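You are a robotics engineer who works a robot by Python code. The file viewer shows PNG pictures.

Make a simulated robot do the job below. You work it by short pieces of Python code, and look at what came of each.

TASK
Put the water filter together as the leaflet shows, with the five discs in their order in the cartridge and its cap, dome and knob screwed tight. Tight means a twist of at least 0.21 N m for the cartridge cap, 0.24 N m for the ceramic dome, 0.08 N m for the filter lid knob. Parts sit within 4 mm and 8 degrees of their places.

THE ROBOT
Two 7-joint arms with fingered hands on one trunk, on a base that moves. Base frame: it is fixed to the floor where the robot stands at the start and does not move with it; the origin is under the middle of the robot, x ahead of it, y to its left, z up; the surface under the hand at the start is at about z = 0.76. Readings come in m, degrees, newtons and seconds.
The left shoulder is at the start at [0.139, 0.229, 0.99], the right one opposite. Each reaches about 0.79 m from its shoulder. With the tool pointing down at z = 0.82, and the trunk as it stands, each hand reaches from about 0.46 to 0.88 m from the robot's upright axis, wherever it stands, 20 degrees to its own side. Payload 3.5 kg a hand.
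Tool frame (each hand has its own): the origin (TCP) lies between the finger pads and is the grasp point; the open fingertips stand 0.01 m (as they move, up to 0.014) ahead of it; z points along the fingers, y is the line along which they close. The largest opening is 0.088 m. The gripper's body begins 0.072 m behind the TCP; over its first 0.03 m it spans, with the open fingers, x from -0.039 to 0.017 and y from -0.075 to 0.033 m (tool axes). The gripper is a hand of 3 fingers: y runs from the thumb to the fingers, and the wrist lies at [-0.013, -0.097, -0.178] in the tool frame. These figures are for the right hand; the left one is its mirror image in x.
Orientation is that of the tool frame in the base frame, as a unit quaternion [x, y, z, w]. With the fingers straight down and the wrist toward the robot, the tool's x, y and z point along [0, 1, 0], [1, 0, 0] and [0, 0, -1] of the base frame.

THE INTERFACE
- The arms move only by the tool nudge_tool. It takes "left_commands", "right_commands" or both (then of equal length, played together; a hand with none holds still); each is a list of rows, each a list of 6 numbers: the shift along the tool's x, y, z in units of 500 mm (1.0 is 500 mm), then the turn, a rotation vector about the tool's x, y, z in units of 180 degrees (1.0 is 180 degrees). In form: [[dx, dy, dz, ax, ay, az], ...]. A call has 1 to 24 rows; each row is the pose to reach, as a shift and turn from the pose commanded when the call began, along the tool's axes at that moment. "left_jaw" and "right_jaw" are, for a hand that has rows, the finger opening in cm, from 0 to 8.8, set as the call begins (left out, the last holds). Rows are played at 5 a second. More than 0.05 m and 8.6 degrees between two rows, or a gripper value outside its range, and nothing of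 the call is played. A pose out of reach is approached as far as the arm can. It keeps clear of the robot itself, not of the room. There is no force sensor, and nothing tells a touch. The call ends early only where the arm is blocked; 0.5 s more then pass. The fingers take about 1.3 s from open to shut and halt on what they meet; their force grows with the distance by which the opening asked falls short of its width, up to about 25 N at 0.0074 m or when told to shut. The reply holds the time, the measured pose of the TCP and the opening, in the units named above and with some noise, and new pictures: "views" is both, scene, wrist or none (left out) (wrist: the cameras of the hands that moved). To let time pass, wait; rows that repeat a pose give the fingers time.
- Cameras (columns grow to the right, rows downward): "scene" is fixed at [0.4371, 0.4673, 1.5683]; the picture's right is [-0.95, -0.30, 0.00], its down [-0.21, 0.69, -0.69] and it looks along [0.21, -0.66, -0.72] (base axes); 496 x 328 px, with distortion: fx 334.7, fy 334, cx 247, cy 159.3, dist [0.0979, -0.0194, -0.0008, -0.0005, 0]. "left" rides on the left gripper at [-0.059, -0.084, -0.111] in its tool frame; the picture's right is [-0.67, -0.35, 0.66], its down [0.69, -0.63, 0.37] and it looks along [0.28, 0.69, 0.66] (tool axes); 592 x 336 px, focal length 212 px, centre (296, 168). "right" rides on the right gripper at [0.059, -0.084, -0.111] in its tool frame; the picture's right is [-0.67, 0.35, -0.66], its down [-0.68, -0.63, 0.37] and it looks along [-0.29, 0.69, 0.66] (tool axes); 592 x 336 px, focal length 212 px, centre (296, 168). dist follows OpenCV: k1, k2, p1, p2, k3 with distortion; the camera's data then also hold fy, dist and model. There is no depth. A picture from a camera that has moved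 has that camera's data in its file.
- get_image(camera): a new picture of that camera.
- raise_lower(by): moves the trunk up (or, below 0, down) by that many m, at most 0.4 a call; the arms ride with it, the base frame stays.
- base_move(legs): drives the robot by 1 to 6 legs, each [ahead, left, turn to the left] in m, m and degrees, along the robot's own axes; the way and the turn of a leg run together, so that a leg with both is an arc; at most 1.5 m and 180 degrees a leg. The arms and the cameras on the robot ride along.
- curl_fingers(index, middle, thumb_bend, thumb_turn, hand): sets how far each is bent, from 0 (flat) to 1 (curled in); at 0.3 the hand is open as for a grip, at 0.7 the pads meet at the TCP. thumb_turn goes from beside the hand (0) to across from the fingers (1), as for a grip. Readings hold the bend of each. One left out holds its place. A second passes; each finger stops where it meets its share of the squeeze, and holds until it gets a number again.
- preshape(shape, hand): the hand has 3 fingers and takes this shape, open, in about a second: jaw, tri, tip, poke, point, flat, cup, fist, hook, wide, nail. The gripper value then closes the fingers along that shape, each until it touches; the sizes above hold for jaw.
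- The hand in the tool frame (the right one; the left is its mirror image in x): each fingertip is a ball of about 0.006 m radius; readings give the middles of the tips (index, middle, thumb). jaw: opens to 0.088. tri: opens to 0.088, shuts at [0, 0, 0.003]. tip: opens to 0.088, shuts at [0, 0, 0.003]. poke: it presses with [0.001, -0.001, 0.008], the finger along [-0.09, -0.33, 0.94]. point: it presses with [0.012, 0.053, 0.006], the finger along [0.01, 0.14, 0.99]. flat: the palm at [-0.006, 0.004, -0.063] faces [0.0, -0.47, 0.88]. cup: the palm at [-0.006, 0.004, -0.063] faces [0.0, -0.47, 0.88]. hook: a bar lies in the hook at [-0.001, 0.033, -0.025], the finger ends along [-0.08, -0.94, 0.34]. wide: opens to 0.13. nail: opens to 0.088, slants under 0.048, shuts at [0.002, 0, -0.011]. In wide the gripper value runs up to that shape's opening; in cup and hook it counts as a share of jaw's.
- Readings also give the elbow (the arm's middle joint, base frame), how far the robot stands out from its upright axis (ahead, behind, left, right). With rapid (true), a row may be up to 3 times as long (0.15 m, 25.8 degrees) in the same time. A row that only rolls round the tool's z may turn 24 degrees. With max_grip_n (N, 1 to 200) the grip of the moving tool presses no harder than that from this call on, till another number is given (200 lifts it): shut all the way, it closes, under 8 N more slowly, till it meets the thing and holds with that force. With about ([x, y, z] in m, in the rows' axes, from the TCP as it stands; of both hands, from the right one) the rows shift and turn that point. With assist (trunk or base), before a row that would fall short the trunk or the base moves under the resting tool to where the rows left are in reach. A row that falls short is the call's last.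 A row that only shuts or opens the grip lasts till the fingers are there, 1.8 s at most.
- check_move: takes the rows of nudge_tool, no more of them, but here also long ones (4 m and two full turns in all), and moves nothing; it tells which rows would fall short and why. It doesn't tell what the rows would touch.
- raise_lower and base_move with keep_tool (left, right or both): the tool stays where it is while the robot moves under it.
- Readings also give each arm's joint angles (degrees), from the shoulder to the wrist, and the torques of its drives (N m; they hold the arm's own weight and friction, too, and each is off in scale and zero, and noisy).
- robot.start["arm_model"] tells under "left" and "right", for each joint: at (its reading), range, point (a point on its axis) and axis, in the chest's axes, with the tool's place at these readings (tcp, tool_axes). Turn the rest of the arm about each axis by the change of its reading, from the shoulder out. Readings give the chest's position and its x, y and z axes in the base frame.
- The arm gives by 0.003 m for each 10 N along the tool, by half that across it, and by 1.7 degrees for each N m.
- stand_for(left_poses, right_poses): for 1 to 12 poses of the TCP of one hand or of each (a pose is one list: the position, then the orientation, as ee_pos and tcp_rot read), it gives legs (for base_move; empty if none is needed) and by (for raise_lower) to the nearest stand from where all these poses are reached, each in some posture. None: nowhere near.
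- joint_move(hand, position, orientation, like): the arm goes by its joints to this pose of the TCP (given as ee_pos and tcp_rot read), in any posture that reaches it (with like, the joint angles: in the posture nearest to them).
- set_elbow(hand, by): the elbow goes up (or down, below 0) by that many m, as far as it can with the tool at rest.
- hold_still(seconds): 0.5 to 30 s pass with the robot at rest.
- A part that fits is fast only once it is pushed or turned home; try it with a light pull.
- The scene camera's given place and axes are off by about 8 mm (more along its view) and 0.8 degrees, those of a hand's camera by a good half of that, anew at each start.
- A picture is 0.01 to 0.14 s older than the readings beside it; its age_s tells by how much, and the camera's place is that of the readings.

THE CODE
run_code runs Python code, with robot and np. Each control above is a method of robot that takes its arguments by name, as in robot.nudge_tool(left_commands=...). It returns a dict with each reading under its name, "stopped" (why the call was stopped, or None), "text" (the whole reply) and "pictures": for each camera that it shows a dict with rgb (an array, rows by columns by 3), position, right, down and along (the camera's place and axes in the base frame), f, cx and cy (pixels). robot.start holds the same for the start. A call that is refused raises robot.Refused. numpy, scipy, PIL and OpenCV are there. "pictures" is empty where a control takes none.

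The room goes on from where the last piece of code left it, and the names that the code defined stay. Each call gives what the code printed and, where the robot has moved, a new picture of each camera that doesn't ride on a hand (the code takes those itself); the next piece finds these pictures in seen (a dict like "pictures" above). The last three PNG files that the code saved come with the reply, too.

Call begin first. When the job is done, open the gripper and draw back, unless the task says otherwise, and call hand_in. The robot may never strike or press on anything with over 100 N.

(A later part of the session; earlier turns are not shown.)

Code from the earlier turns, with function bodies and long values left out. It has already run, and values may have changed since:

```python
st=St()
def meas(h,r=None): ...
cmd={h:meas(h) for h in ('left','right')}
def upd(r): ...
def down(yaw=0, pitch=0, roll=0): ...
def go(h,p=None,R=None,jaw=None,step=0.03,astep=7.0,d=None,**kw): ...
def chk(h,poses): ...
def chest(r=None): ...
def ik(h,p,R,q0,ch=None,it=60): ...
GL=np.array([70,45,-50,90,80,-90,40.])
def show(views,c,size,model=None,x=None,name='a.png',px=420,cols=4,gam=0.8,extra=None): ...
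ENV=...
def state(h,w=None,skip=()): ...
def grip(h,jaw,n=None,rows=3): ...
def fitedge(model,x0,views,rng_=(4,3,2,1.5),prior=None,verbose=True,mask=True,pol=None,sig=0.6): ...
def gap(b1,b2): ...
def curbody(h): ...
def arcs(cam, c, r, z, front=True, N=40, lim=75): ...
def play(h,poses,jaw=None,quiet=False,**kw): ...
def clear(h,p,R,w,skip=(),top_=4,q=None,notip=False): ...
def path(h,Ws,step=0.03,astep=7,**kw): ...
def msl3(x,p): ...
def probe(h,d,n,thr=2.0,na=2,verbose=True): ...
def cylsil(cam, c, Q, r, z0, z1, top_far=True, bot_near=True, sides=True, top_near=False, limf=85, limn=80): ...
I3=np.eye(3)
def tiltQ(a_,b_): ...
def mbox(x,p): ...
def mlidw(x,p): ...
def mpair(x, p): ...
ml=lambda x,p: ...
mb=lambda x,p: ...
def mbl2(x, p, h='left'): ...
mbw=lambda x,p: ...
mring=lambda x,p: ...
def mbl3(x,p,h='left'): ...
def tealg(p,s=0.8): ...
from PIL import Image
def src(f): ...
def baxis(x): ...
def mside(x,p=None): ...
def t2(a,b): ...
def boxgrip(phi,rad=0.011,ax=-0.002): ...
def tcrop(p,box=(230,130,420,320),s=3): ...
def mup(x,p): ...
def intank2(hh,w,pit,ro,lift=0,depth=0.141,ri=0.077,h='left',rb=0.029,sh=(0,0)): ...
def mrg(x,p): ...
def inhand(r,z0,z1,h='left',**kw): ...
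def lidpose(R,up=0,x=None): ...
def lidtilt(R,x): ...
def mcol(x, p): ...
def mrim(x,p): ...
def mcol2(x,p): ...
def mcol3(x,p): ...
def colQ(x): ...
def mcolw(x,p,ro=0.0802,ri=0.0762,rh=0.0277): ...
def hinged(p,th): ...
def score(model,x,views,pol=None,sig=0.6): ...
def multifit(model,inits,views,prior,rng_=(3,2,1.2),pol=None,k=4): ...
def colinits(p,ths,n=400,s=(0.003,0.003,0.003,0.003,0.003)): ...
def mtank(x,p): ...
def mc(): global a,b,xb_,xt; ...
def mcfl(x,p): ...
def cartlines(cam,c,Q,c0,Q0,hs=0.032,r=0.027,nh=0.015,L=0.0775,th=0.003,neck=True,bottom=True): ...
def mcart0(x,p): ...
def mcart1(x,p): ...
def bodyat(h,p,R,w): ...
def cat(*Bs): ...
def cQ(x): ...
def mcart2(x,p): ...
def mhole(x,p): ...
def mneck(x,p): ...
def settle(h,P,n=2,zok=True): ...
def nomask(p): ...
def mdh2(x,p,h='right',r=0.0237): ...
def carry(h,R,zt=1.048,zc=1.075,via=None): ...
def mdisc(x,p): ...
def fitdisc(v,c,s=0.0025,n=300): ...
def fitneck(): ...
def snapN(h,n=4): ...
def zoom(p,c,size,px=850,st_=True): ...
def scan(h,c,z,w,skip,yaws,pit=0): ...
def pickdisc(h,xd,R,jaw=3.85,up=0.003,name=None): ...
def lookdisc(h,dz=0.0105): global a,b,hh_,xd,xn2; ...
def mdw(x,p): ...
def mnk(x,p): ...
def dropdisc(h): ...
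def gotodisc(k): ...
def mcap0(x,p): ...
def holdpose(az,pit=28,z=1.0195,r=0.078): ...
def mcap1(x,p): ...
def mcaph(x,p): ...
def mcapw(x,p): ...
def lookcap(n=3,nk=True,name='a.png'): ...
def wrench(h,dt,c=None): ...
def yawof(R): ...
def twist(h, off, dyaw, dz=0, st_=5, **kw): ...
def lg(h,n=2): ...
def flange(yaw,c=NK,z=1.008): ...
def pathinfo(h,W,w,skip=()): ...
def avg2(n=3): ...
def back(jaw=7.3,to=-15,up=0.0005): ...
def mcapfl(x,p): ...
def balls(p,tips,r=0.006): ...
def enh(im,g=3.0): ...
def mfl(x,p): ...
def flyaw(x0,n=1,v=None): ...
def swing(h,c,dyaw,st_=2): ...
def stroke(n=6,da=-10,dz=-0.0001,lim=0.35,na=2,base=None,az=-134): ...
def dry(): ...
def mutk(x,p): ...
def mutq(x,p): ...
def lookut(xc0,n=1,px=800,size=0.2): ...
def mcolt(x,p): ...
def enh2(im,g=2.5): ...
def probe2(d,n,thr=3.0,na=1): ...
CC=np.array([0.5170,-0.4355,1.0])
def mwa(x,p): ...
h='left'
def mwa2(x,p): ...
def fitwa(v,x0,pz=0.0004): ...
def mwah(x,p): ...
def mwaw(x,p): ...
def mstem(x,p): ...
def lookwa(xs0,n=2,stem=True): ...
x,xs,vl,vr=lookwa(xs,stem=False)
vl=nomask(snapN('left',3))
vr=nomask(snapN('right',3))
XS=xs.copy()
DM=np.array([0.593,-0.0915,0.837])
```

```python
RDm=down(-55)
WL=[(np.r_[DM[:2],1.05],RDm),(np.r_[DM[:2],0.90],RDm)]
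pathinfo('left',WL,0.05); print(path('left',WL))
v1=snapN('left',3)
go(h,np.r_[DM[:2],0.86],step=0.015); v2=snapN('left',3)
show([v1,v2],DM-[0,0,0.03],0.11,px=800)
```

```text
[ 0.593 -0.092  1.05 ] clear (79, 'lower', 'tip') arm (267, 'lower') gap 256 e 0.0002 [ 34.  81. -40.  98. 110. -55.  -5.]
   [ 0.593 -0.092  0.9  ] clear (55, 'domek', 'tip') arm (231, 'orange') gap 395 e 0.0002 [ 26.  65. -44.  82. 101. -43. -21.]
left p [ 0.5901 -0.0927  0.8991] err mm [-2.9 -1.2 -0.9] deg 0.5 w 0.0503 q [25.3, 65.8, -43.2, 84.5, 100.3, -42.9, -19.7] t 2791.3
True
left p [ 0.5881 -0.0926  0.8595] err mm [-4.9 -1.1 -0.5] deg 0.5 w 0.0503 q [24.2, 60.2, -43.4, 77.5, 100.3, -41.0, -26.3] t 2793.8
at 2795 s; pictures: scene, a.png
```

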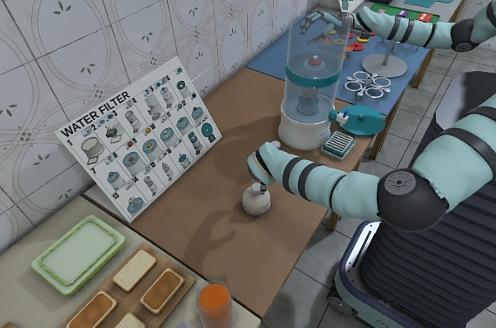

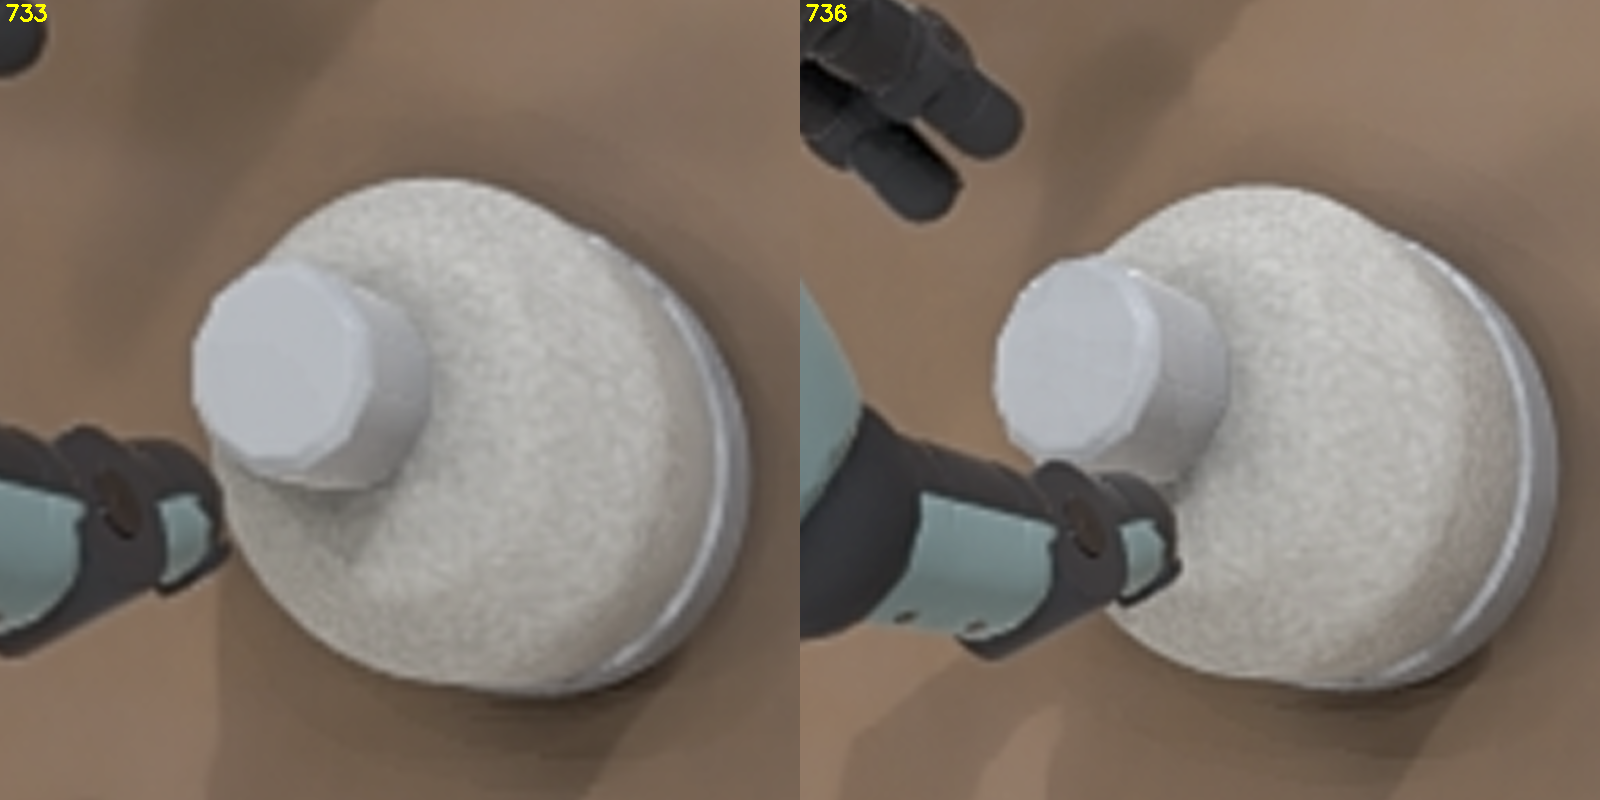

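```python
def mdm(x,p):
    cam=p['position']; c=np.r_[x[:2],0]
    return cylsil(cam,c,I3,x[3],x[2]-x[4],x[2],limn=70)+cylsil(cam,c,I3,x[5],0.762,0.762+x[6],top_far=False,top_near=True,limn=65)
xdm=multifit(mdm,[np.array([0.593+a,-0.0915+b,z,0.015,0.018,rb,0.014]) for a in (-0.002,0,0.002) for b in (-0.002,0,0.002) for z in (0.834,0.837) for rb in (0.041,0.043)],[v1,v2],prior=[0.005,0.005,0.005,0.003,0.005,0.004,0.005])
show([v1,v2],DM-[0,0,0.03],0.11,mdm,xdm,px=800)
```

```text
best [ 0.5956 -0.0918  0.8368  0.0155  0.0178  0.0412  0.0082] [0.0676 0.0677 0.0675 0.0677]
at 2795 s; pictures: a.png
```

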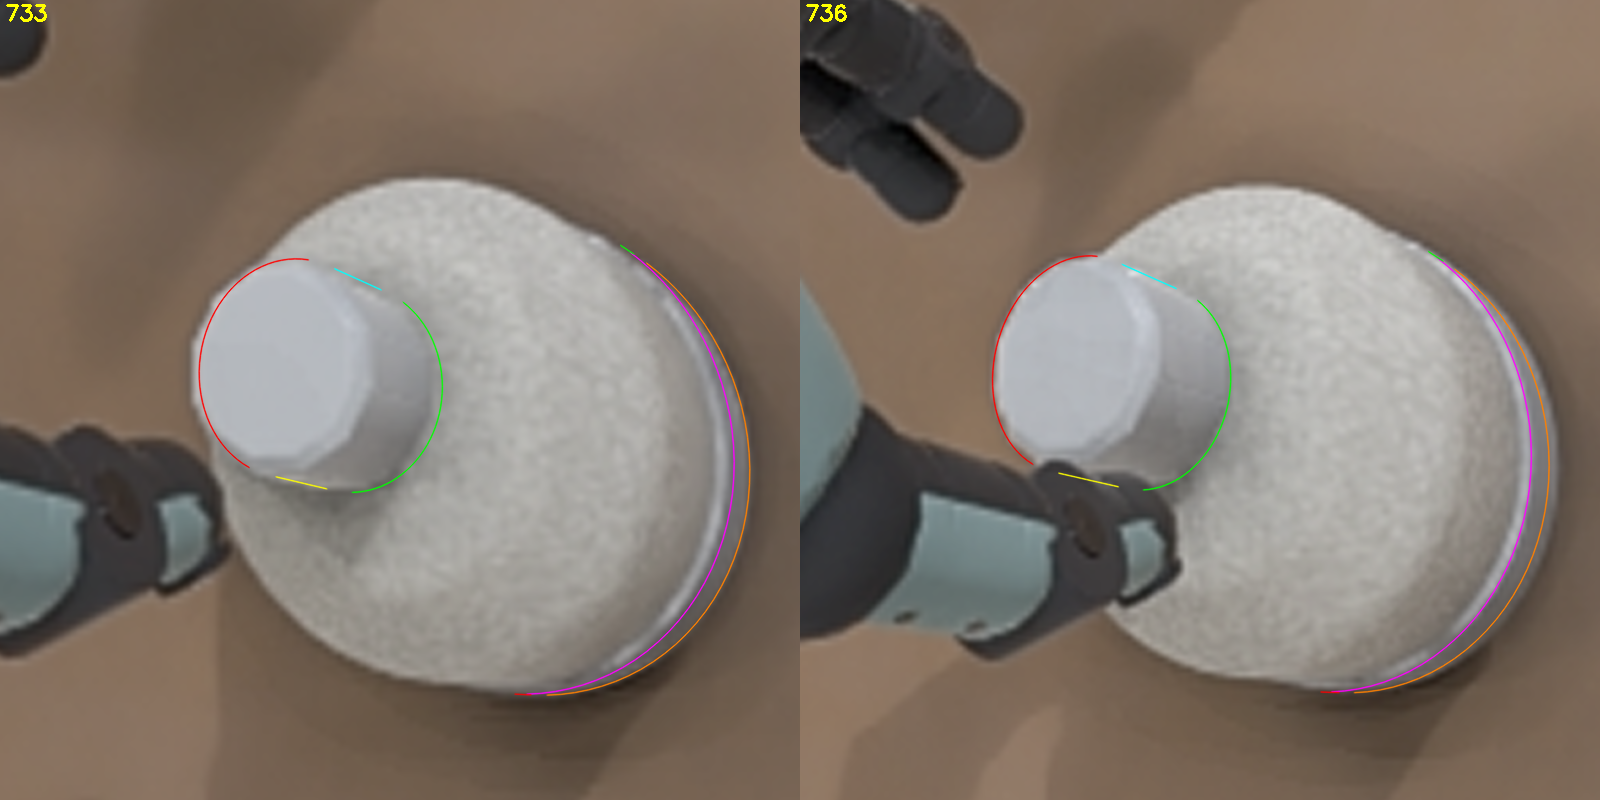

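```python
xd=np.array([0.5950,-0.0918,0.8368]); ENV.pop('dome'); ENV.pop('domek')
e=settle(h,np.r_[xd[:2],0.86]); go(h,d=e*0.9+[0,0,-0.015],step=0.008,quiet=True)
e=settle(h,np.r_[xd[:2],0.845]); go(h,d=e*0.7+[0,0,-0.014],step=0.007)
e=settle(h,np.r_[xd[:2],0.831]); go(h,d=e*0.7,quiet=True)
v0=snapN(h,1)
grip(h,3.6); grip(h,0.0,n=15,rows=4)
v1=snapN(h,1)
go(h,d=[0,0,0.010],step=0.004,quiet=True)
P,R_=cmd[h]; play(h,[(P+[0,0,z],R_) for z in (0.015,0.015,0,0,0.015,0.015,0,0)],quiet=True); upd(robot.hold_still(seconds=2)); v2=snapN(h,2); print(st.r[h+'_grip_width'],st.r[h+'_fingertips'])
bx=(262,130,442,310)
Image.fromarray(np.hstack([tcrop(x,bx,3) for x in (v0,v1,v2)])).save('a.png')
```

```text
off [6.9 0.7 0.3]
  off [-0.   0.  -0.5]
left p [ 0.5953 -0.0924  0.831 ] err mm [-3.9 -1.5  0. ] deg 0.2 w 0.0503 q [24.6, 55.1, -42.6, 69.8, 102.4, -40.9, -33.4] t 2799.2
  off [-0.2  0.4 -0. ]
left p [ 0.5952 -0.0922  0.831 ] err mm [-3.8 -1.6  0.1] deg 0.2 w 0.0367 q [24.6, 55.2, -42.6, 69.9, 102.3, -40.9, -33.3] t 2802.3
   tips [[-0.0062, 0.0236, 0.0027], [0.0072, 0.0241, 0.0033], [-0.0002, -0.0246, 0.0009]] bend [0.54, 0.54, 0.52, 1.0]
left p [ 0.5952 -0.0922  0.831 ] err mm [-3.8 -1.6  0.1] deg 0.2 w 0.0235 q [24.6, 55.2, -42.6, 69.9, 102.3, -40.9, -33.3] t 2804.3
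   tips [[-0.0073, 0.0157, 0.0034], [0.0075, 0.0144, 0.0033], [0.0002, -0.0215, 0.0021]] bend [0.62, 0.62, 0.57, 1.0]
0.0228 [[-0.0073, 0.0157, 0.0034], [0.0089, 0.0147, 0.0028], [0.0002, -0.0199, 0.0023]]
at 2811 s; pictures: scene, a.png
```

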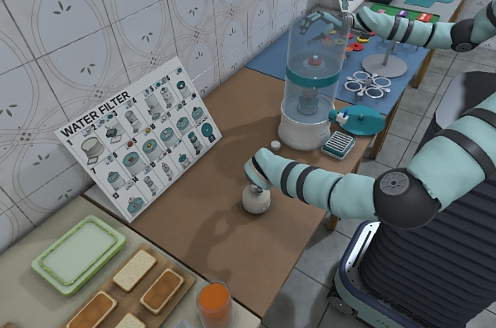

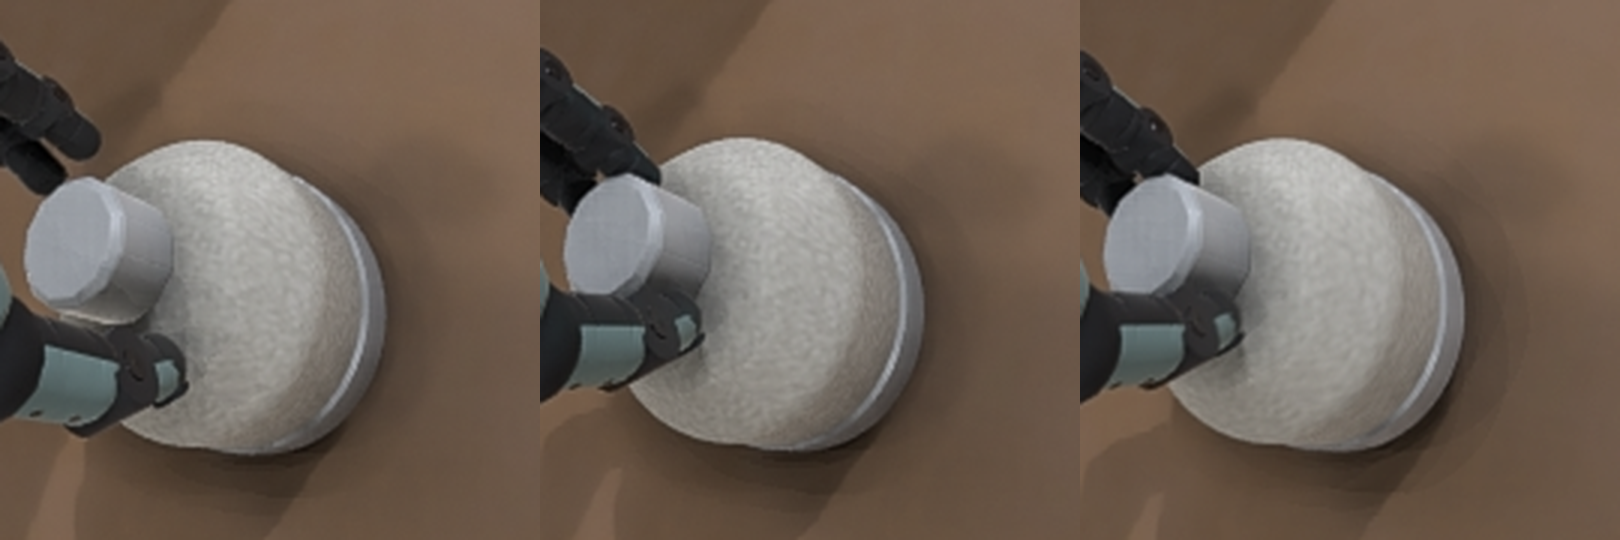

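```python
RS=down(-30)
WL=[(np.r_[xd[:2],1.05],RDm),(np.r_[0.575,-0.20,1.235],RDm),(np.r_[CC[:2],1.235],RS)]
pathinfo('left',WL,0.03); print(path('left',WL,step=0.02))
v=snapN(h,1); print(st.r[h+'_grip_width'])
def mdmw(x,p):
    # x: the centre of the base's underside, and the tilt
    Q=colQ(x); c=np.array(x[:3]); cam=p['position']
    if p['h']=='right': return 3*cylsil(cam,c,Q,0.0415,0,0.012,top_far=False,bot_near=False)+cylsil(cam,c,Q,0.0415,0,0.012,top_far=False,sides=False,limn=70)+2*cylsil(cam,c,Q,0.0155,0.058,0.0748,top_far=False,bot_near=False)
    return cylsil(cam,c,Q,0.0155,0.057,0.0748,limn=70)+cylsil(cam,c,Q,0.0415,0,0.010,top_far=False,limn=65)
P_=v['T']['left'][0]
x=multifit(mdmw,[np.r_[P_+[a,b,-0.069],0,0] for a in (-0.002,0,0.002) for b in (-0.002,0,0.002)],[v],prior=[0.005,0.005,0.001,0.004,0.004]); print(x[:3]-P_)
show([v],x[:3]+[0,0,0.02],0.2,mdmw,x,px=900)
```

```text
[ 0.595 -0.092  1.05 ] clear (80, 'table', 'tip') arm (199, 'orange') gap 399 e 0.0002 [ 34.  80. -39.  97. 110. -56.  -5.]
   [ 0.575 -0.2    1.235] clear (166, 'lower', 'tip') arm (331, 'lower') gap 342 e 0.0001 [ 66.  78. -43. 104. 117. -81.  28.]
   [ 0.517 -0.436  1.235] clear (86, 'lower', 'tip') arm (230, 'lower') gap 157 e 0.0002 [ 93.  41. -66.  98.  97. -98.  95.]
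left p [ 0.5172 -0.4378  1.2355] err mm [ 0.2 -2.3  0.5] deg 0.5 w 0.0221 q [94.0, 42.1, -66.1, 99.2, 97.8, -98.2, 95.6] t 2820.2
True
0.022
best [ 0.5175 -0.4368  1.1619  0.0001  0.0045] [0.058  0.0588 0.0568 0.0533]
[ 0.0003  0.0008 -0.0735]
at 2821 s; pictures: scene, a.png
```

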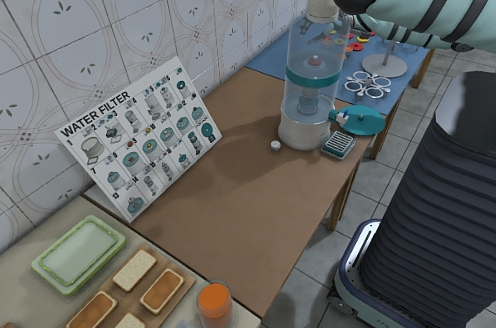

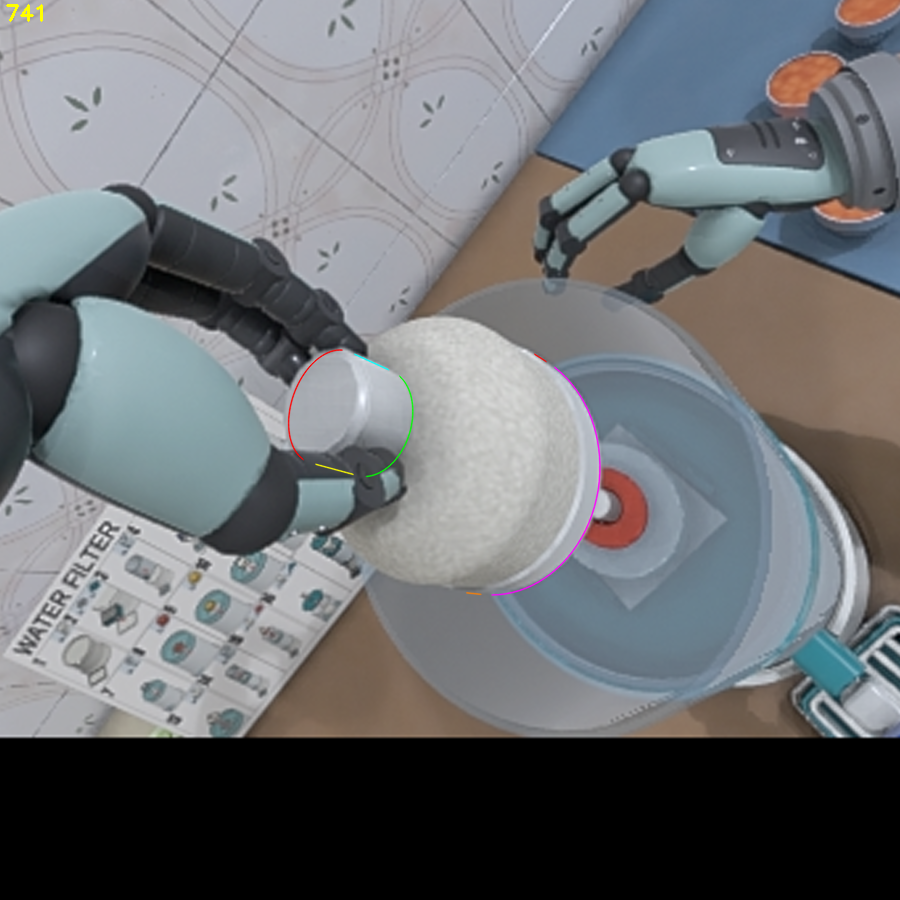

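```python
go(h,np.r_[CC[:2]+[0,0.001],1.143],step=0.015)
def lookdm(n=2,name='a.png',size=0.12):
    vl=snapN('left',n); vr=nomask(snapN('right',n)); P_=vl['T']['left'][0]
    x=multifit(mdmw,[np.r_[P_+[a,b,c],0,0] for a in (-0.002,0,0.002) for b in (-0.002,0,0.002) for c in (-0.072,-0.069)],[vl,vr],prior=[0.005,0.005,0.004,0.004,0.004])
    print('dome - stem mm',((x[:3]-XS)*1000).round(1),'tilt',(x[3:]*1000).round(1),'from TCP',((x[:3]-P_)*1000).round(1))
    show([vl,vr],x[:3]+[0,0,0.022],size,lambda x_,p:mdmw(x,p)+(mstem(XS,p) if p['h']=='right' else []),x,px=800,name=name)
    return x,vl,vr
x,vl,vr=lookdm()
Image.fromarray(np.hstack([tcrop(q,bx,4) for q in (v2,vl)])).save('b.png')
```

```text
left p [ 0.5149 -0.4382  1.1429] err mm [-2.1 -3.7 -0.1] deg 0.5 w 0.0223 q [84.4, 40.0, -70.3, 102.6, 84.1, -92.2, 97.8] t 2822.6
best [ 0.515  -0.4357  1.0742 -0.0006  0.0009] [0.0368 0.0312 0.031  0.0238]
dome - stem mm [-0.8 -0.  23.5] tilt [-0.6  0.9] from TCP [  0.    2.7 -68.8]
at 2825 s; pictures: scene, a.png, b.png
```

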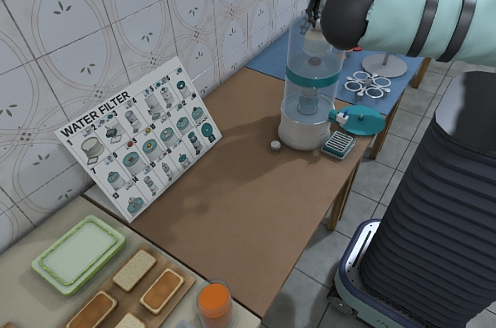

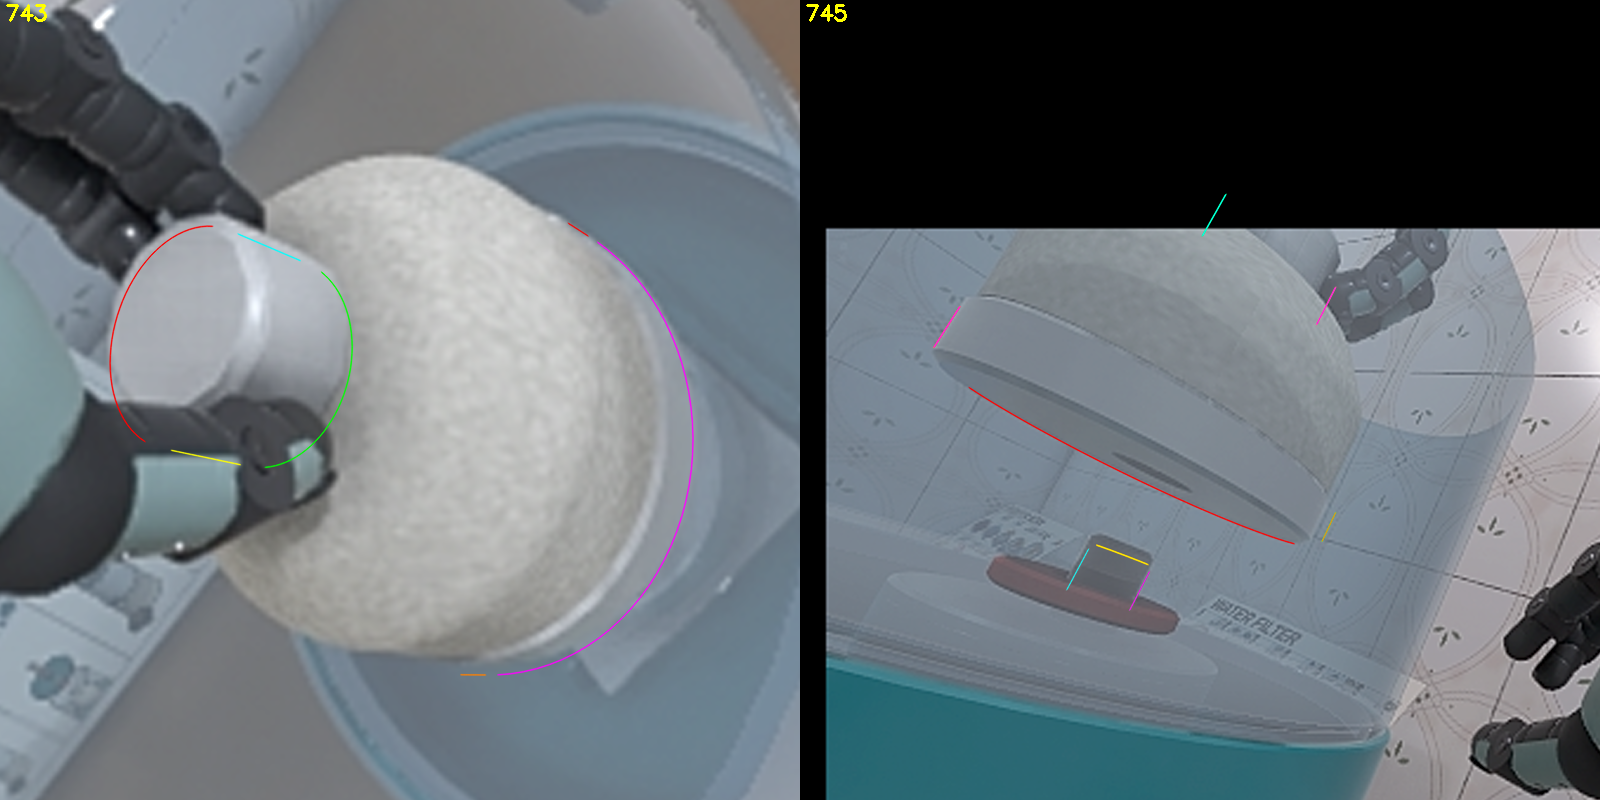

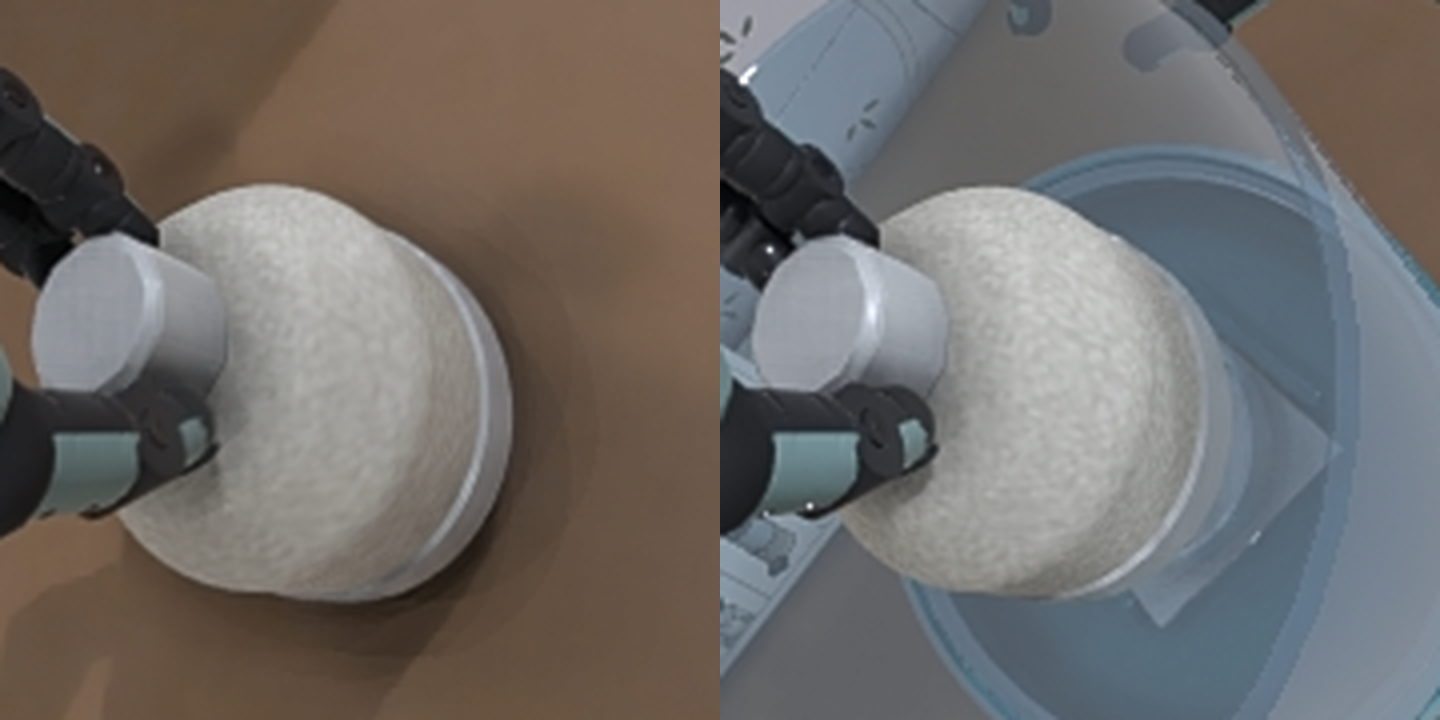

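```python
go(h,d=[0,0,-0.017],step=0.006)
vl=snapN('left',3); vr=nomask(snapN('right',3)); P_=vl['T']['left'][0]
def mdmw(x,p,rb=0.0402):
    Q=colQ(x); c=np.array(x[:3]); cam=p['position']
    if p['h']=='right': return 3*cylsil(cam,c,Q,rb,0,0.012,top_far=False,bot_near=False)+cylsil(cam,c,Q,rb,0,0.012,top_far=False,sides=False,limn=70)+2*cylsil(cam,c,Q,0.0155,0.058,0.0748,top_far=False,bot_near=False)
    return cylsil(cam,c,Q,0.0155,0.057,0.0748,limn=70)+cylsil(cam,c,Q,rb,0,0.012,top_far=False,top_near=True,limn=65)
def mdmr(x,p): return mdmw(x[:5],p,x[5])
x6=multifit(mdmr,[np.r_[P_+[a,b,-0.069],0,0,0.0402] for a in (-0.002,0,0.002) for b in (-0.002,0,0.002)],[vl,vr],prior=[0.005,0.005,0.004,0.004,0.004,0.002])
def mwst(x,p):
    cam=p['position']; c=np.r_[x[:2],0]
    return 3*cylsil(cam,c,I3,0.007,x[2]-0.009,x[2]-0.001,top_far=False,bot_near=False)
xs2=fitedge(mwst,XS,[vr],rng_=(2,1.5,1.2),prior=[0.002,0.002,0.0005])
def mtkL(x,p):
    cam=p['position']; c=np.r_[x[:2],0]
    if p['h']=='right': return 2*cylsil(cam,c,I3,0.0800,1.005,1.12,top_far=False,bot_near=False)
    return [arcs(cam,x[:2],0.0798,x[2],front=False,lim=85),arcs(cam,x[:2],0.0768,x[2],front=True,lim=72),arcs(cam,x[:2],0.0802,x[2]-0.109,front=False,lim=100)]
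xt=multifit(mtkL,[np.r_[CC[:2],1.139]+[a,b,0] for a in (-0.002,0,0.002) for b in (-0.002,0,0.002)],[vl,vr],prior=[0.005,0.005,0.002])
print('dome-stem(right view)',((x6[:3]-xs2)*1000).round(1),'dome-tank',((x6[:2]-xt[:2])*1000).round(1))
a=show([vl],x6[:3]+[0,0,0.03],0.2,lambda x_,p:mdmr(x6,p)+mtkL(xt,p),x6,px=800,name=None); b=show([vr],x6[:3],0.09,lambda x_,p:mdmr(x6,p)+mwst(xs2,p),x6,px=800,name=None)
Image.fromarray(np.hstack([a,b])).save('a.png')
```

```text
left p [ 0.516  -0.4353  1.1271] err mm [-1.  -0.8  1.1] deg 0.5 w 0.0223 q [82.6, 39.6, -71.1, 102.8, 81.4, -91.0, 98.0] t 2825.5
best [ 0.5137 -0.4356  1.0597  0.0001  0.0012  0.0405] [0.0418 0.0409 0.0408 0.0299]
fit [ 0.5196 -0.4303  1.0507] [(72, 0.18)]
best [ 0.5156 -0.4352  1.1402] [0.0417 0.0416 0.0342 0.0373]
dome-stem(right view) [-5.9 -5.3  9. ] dome-tank [-1.8 -0.4]
at 2829 s; pictures: scene, a.png
```

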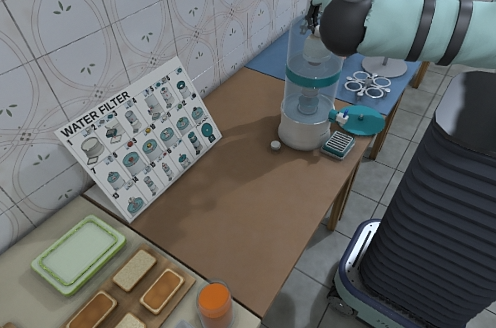

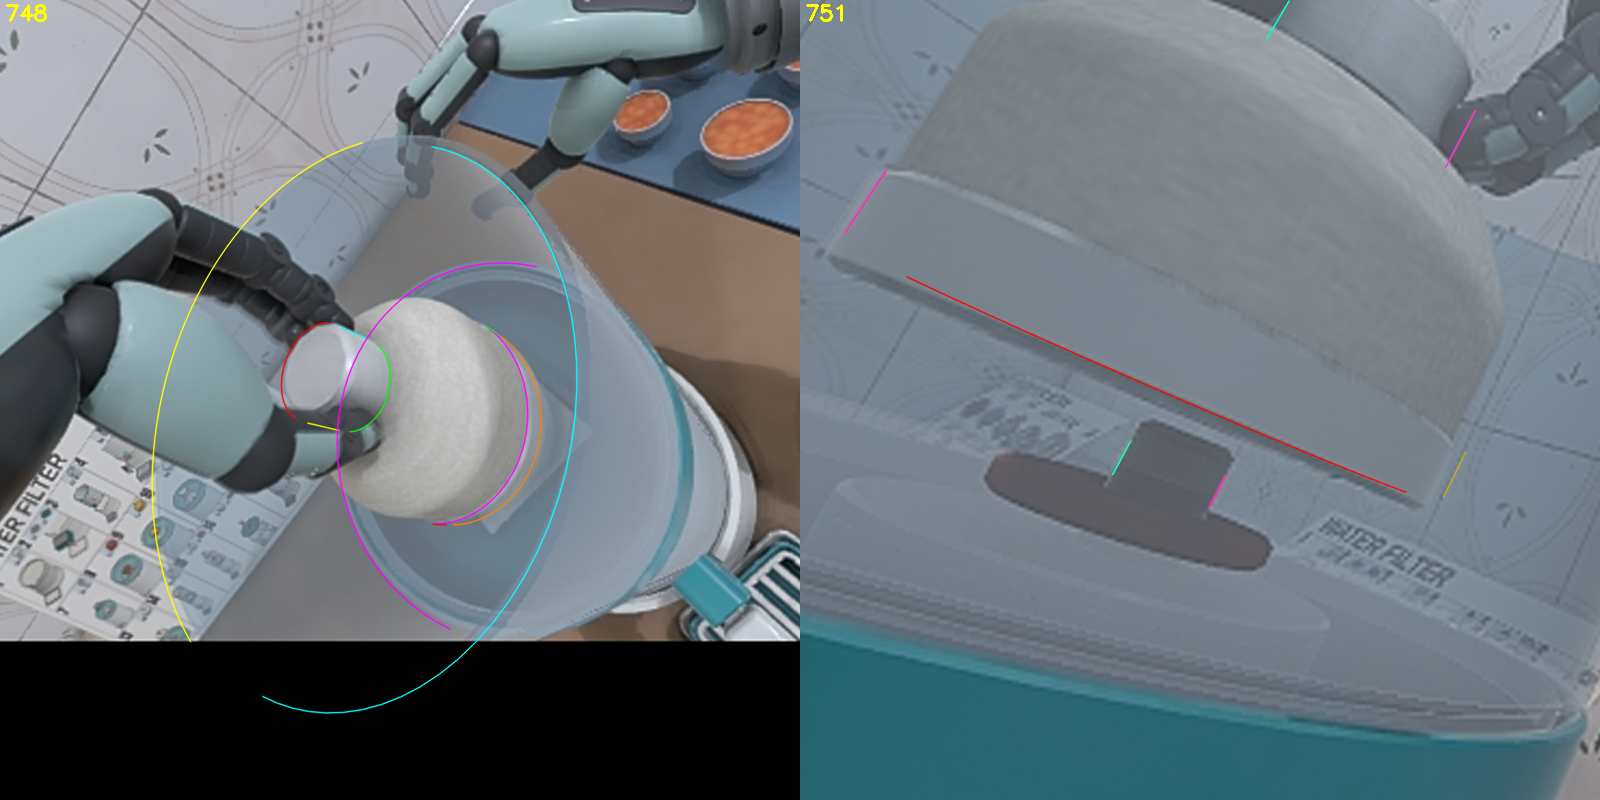

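```python
def azmid(v,model,x0,prior):
    x=multifit(model,[np.array(x0)+np.r_[a*np.array([0.766,-0.643]),np.zeros(len(x0)-2)] for a in (-0.003,-0.002,-0.001,0,0.001,0.002)],[v],prior=prior,rng_=(1.5,1.2))
    d=x[:2]-v['position'][:2]; return np.degrees(np.arctan2(d[1],d[0])),np.linalg.norm(d),x
def mbaseR(x,p):
    cam=p['position']; c=np.r_[x[:2],0]
    return 3*cylsil(cam,c,I3,x[3],x[2],x[2]+0.012,top_far=False,bot_near=False)+cylsil(cam,c,I3,x[3],x[2],x[2]+0.012,top_far=False,sides=False,limn=70)
def mstR(x,p):
    cam=p['position']; c=np.r_[x[:2],0]
    return 3*cylsil(cam,c,I3,x[3],x[2]-0.009,x[2]-0.001,top_far=False,bot_near=False)
def offR(vr,zb):
    a1,d1,xb=azmid(vr,mbaseR,[0.5155,-0.4355,zb,0.0405],[0.002,0.002,0.003,0.002]); a2,d2,xs_=azmid(vr,mstR,[0.5158,-0.4357,1.0507,0.0068],[0.001,0.001,0.0003,0.002])
    off=np.radians(a1-a2)*0.166*1000; print('right view: dome is %.1f mm toward az %.0f'%(off,a1+90),'base z %.4f'%xb[2]); return xb,xs_
xb,xs_=offR(vr,1.058)
xL=multifit(mdmw,[np.r_[P_[:2]+[a,b],1.058,0,0] for a in (-0.002,0,0.002) for b in (-0.002,0,0.002)],[vl],prior=[0.005,0.005,0.0002,0.002,0.002])
def mflr(x,p):
    cam=p['position']; return [arcs(cam,x[:2],0.0802,x[2],front=False,lim=100),arcs(cam,x[:2],0.0802,x[2],front=True,lim=75),arcs(cam,x[:2],0.0798,x[2]+0.109,front=False,lim=85),arcs(cam,x[:2],0.0768,x[2]+0.109,front=True,lim=72)]
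xF=multifit(mflr,[np.r_[CC[:2]+[a,b],1.030] for a in (-0.002,0,0.002) for b in (-0.002,0,0.002)],[vl],prior=[0.005,0.005,0.0002])
print('left view: dome-tank',((xL[:2]-xF[:2])*1000).round(1))
a=show([vl],x6[:3]+[0,0,0.02],0.18,lambda x_,p:mdmw(xL,p)+mflr(xF,p),x6,px=800,name=None); b=show([vr],x6[:3],0.09,lambda x_,p:mbaseR(xb,p)+mstR(xs_,p),x6,px=800,name=None)
Image.fromarray(np.hstack([a,b])).save('a.png')
```

```text
best [ 0.5136 -0.4339  1.057   0.0407] [0.0381 0.0275 0.0395 0.0208]
best [ 0.5154 -0.4354  1.0507  0.0067] [0.0786 0.0785 0.0092 0.009 ]
right view: dome is 2.4 mm toward az 141 base z 1.0570
best [ 0.514  -0.4363  1.0578 -0.0005  0.0021] [0.0481 0.0392 0.049  0.0488]
best [ 0.5175 -0.4364  1.0297] [0.047  0.0469 0.0358 0.0409]
left view: dome-tank [-3.5  0.2]
at 2829 s; pictures: a.png
```

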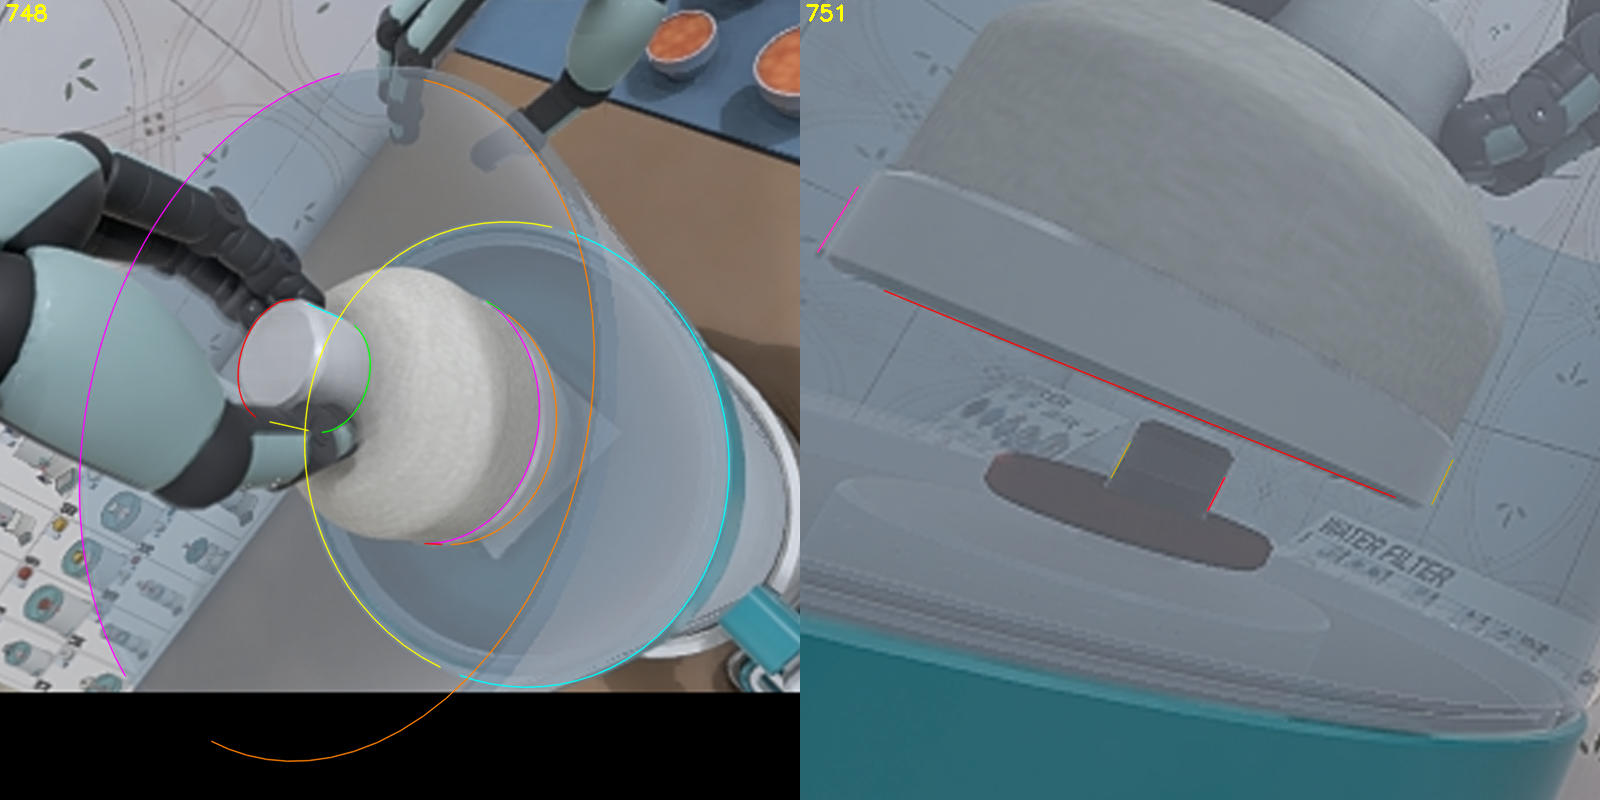

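```python
go(h,d=[0.0030,-0.0003,-0.003],step=0.003)
vr=nomask(snapN('right',2)); xb,xs_=offR(vr,1.054)
print(probe(h,[0,0,-0.0013],12,thr=2.5,na=1))
vr=nomask(snapN('right',3)); vl=snapN('left',2); xb,xs_=offR(vr,meas(h)[0][2]-0.070)
a=show([vl],x6[:3]+[0,0,0.02],0.14,px=800,name=None); b=show([vr],x6[:3],0.10,lambda x_,p:mbaseR(xb,p),x6,px=800,name=None)
Image.fromarray(np.hstack([a,b])).save('a.png')
```

```text
left p [ 0.5191 -0.4364  1.1233] err mm [-0.9 -1.6  0.3] deg 0.5 w 0.0215 q [82.1, 39.3, -71.2, 102.1, 80.8, -90.5, 97.4] t 2829.2
best [ 0.514  -0.4343  1.0541  0.0408] [0.0346 0.0336 0.0329 0.0276]
best [ 0.5154 -0.4354  1.0507  0.0067] [0.0788 0.0788 0.0072 0.0097]
right view: dome is 1.8 mm toward az 141 base z 1.0541
  p [ 0.5188 -0.4354  1.1227] lag 0.5 F [0.1 0.2 0.1] w 0.0215
  p [ 0.5188 -0.4369  1.1213] lag 0.4 F [ 0.3  0.1 -0.2] w 0.0214
  p [ 0.5188 -0.436   1.1197] lag 0.1 F [-0.2  0.3  0.1] w 0.0214
  p [ 0.5185 -0.4376  1.1177] lag -0.6 F [-0.2 -0.1 -0.1] w 0.0224
  p [ 0.5188 -0.4372  1.1175] lag 0.5 F [-0.4 -0.7  0.4] w 0.0225
  p [ 0.5166 -0.4364  1.117 ] lag 1.3 F [-0.9 -0.2 -3.8] w 0.0228
True
best [ 0.5159 -0.4357  1.047   0.04  ] [0.0416 0.036  0.0376 0.0317]
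best [ 0.5156 -0.4355  1.0507  0.0067] [0.0289 0.0185 0.0072 0.0073]
right view: dome is -0.3 mm toward az 140 base z 1.0470
at 2840 s; pictures: scene, a.png
```

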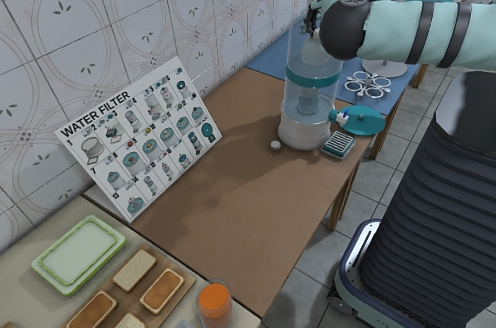

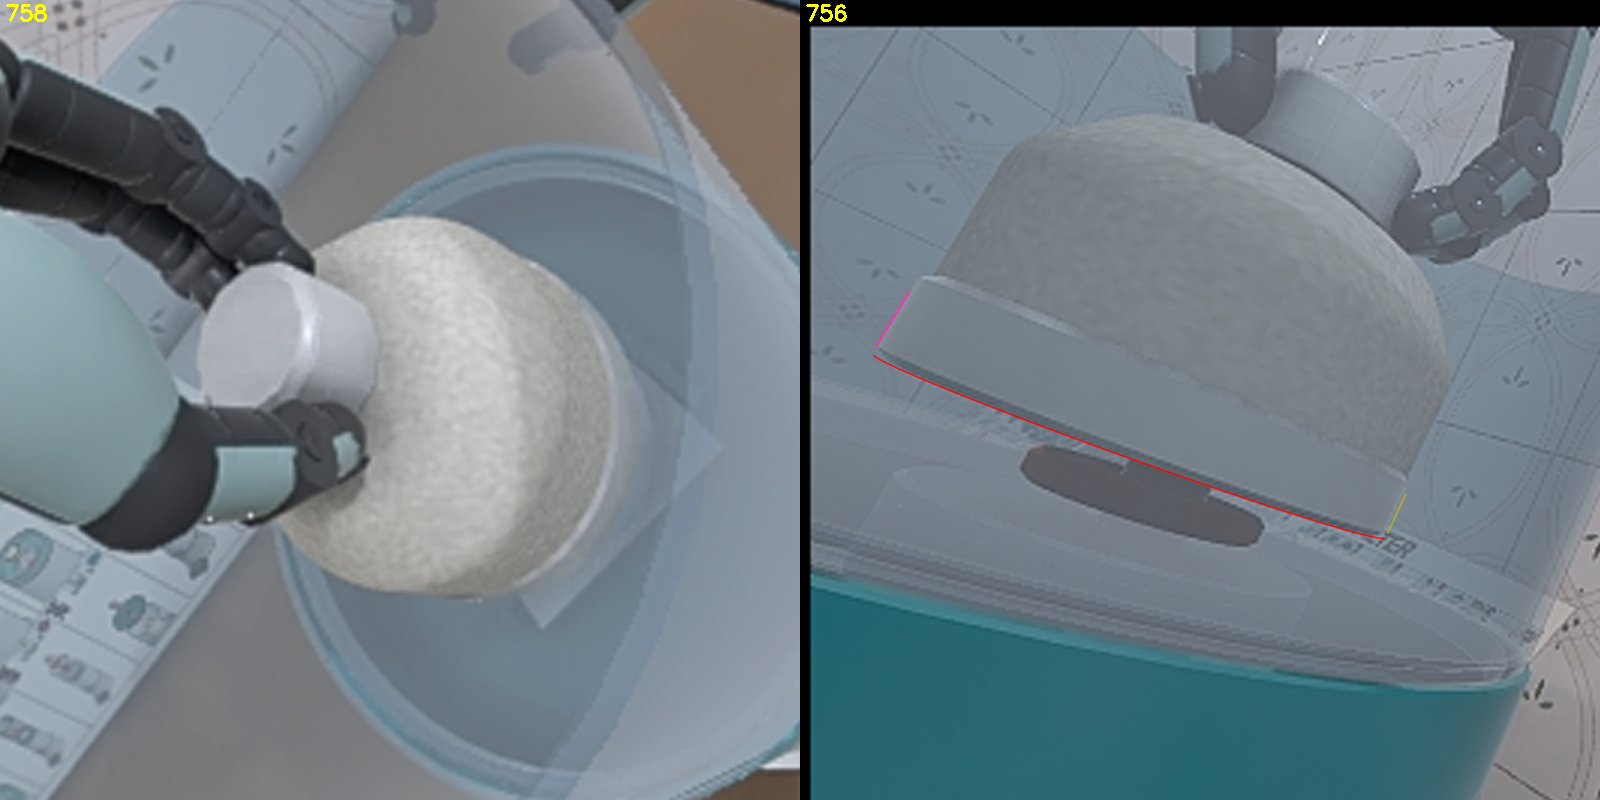

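```python
ob=curbody('right')
print([(yw,round(gap(bodyat('left',np.r_[CC[:2],1.11],down(yw),0.04),ob)*1000),clear('left',np.r_[CC[:2],1.108],down(yw),0.042,top_=1)[0]) for yw in (-10,-30,-70,-110)])
print(chk(h,[(cmd[h][0],down(y)) for y in (-10,-60,-110)]).split('\n')[0])
OFF=np.array([0.0,-0.002,0.0])
lg(h)
for i in range(4):
    twist(h,OFF,-20,-0.00015); lg(h)
vr=nomask(snapN('right',3)); vl=snapN('left',2); xb,xs_=offR(vr,meas(h)[0][2]-0.070)
a=show([vl],x6[:3]+[0,0,0.02],0.14,px=800,name=None); b=show([vr],x6[:3],0.10,lambda x_,p:mbaseR(xb,p),x6,px=800,name=None)
Image.fromarray(np.hstack([a,b])).save('a.png')
```

```text
[(-10, 90, (27, 'lower', 'finger')), (-30, 83, (27, 'lower', 'finger')), (-70, 78, (27, 'lower', 'finger')), (-110, 80, (27, 'lower', 'finger'))]
every row is in reach
  yaw -30.2 lag -0.16 [ 0.5166 -0.4365  1.117 ] zlag 1.8 t [16.85  5.16  3.66  0.58 -0.1   0.12  0.01] w 0.0228 tips x [-7.3  7.1  0.3]
  yaw -49.6 lag 0.39 [ 0.5168 -0.4366  1.117 ] zlag 1.9 t [17.48  5.8   3.87  1.02 -0.09  0.02  0.  ] w 0.0226 tips x [-7.3  8.2 -0.3]
  yaw -69.9 lag 0.15 [ 0.5183 -0.4369  1.1167] zlag 1.8 t [17.76  5.48  3.91  0.94 -0.04  0.25 -0.02] w 0.0223 tips x [-7.3  8.  -0.3]
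  yaw -90.1 lag -0.11 [ 0.518  -0.438   1.1165] zlag 1.8 t [17.03  5.67  3.3   1.51  0.08 -0.06 -0.02] w 0.0223 tips x [-7.3  8.  -0.3]
  yaw -109.8 lag 0.19 [ 0.5164 -0.4376  1.116 ] zlag 1.4 t [18.87  5.82  3.57  1.76  0.14  0.27 -0.01] w 0.0223 tips x [-7.3  8.  -0.3]
best [ 0.5164 -0.4362  1.0466  0.0404] [0.0327 0.0376 0.0327 0.0362]
best [ 0.5157 -0.4357  1.0507  0.0069] [0.0212 0.0087 0.0157 0.0099]
right view: dome is -0.8 mm toward az 140 base z 1.0466
at 2852 s; pictures: scene, a.png
```

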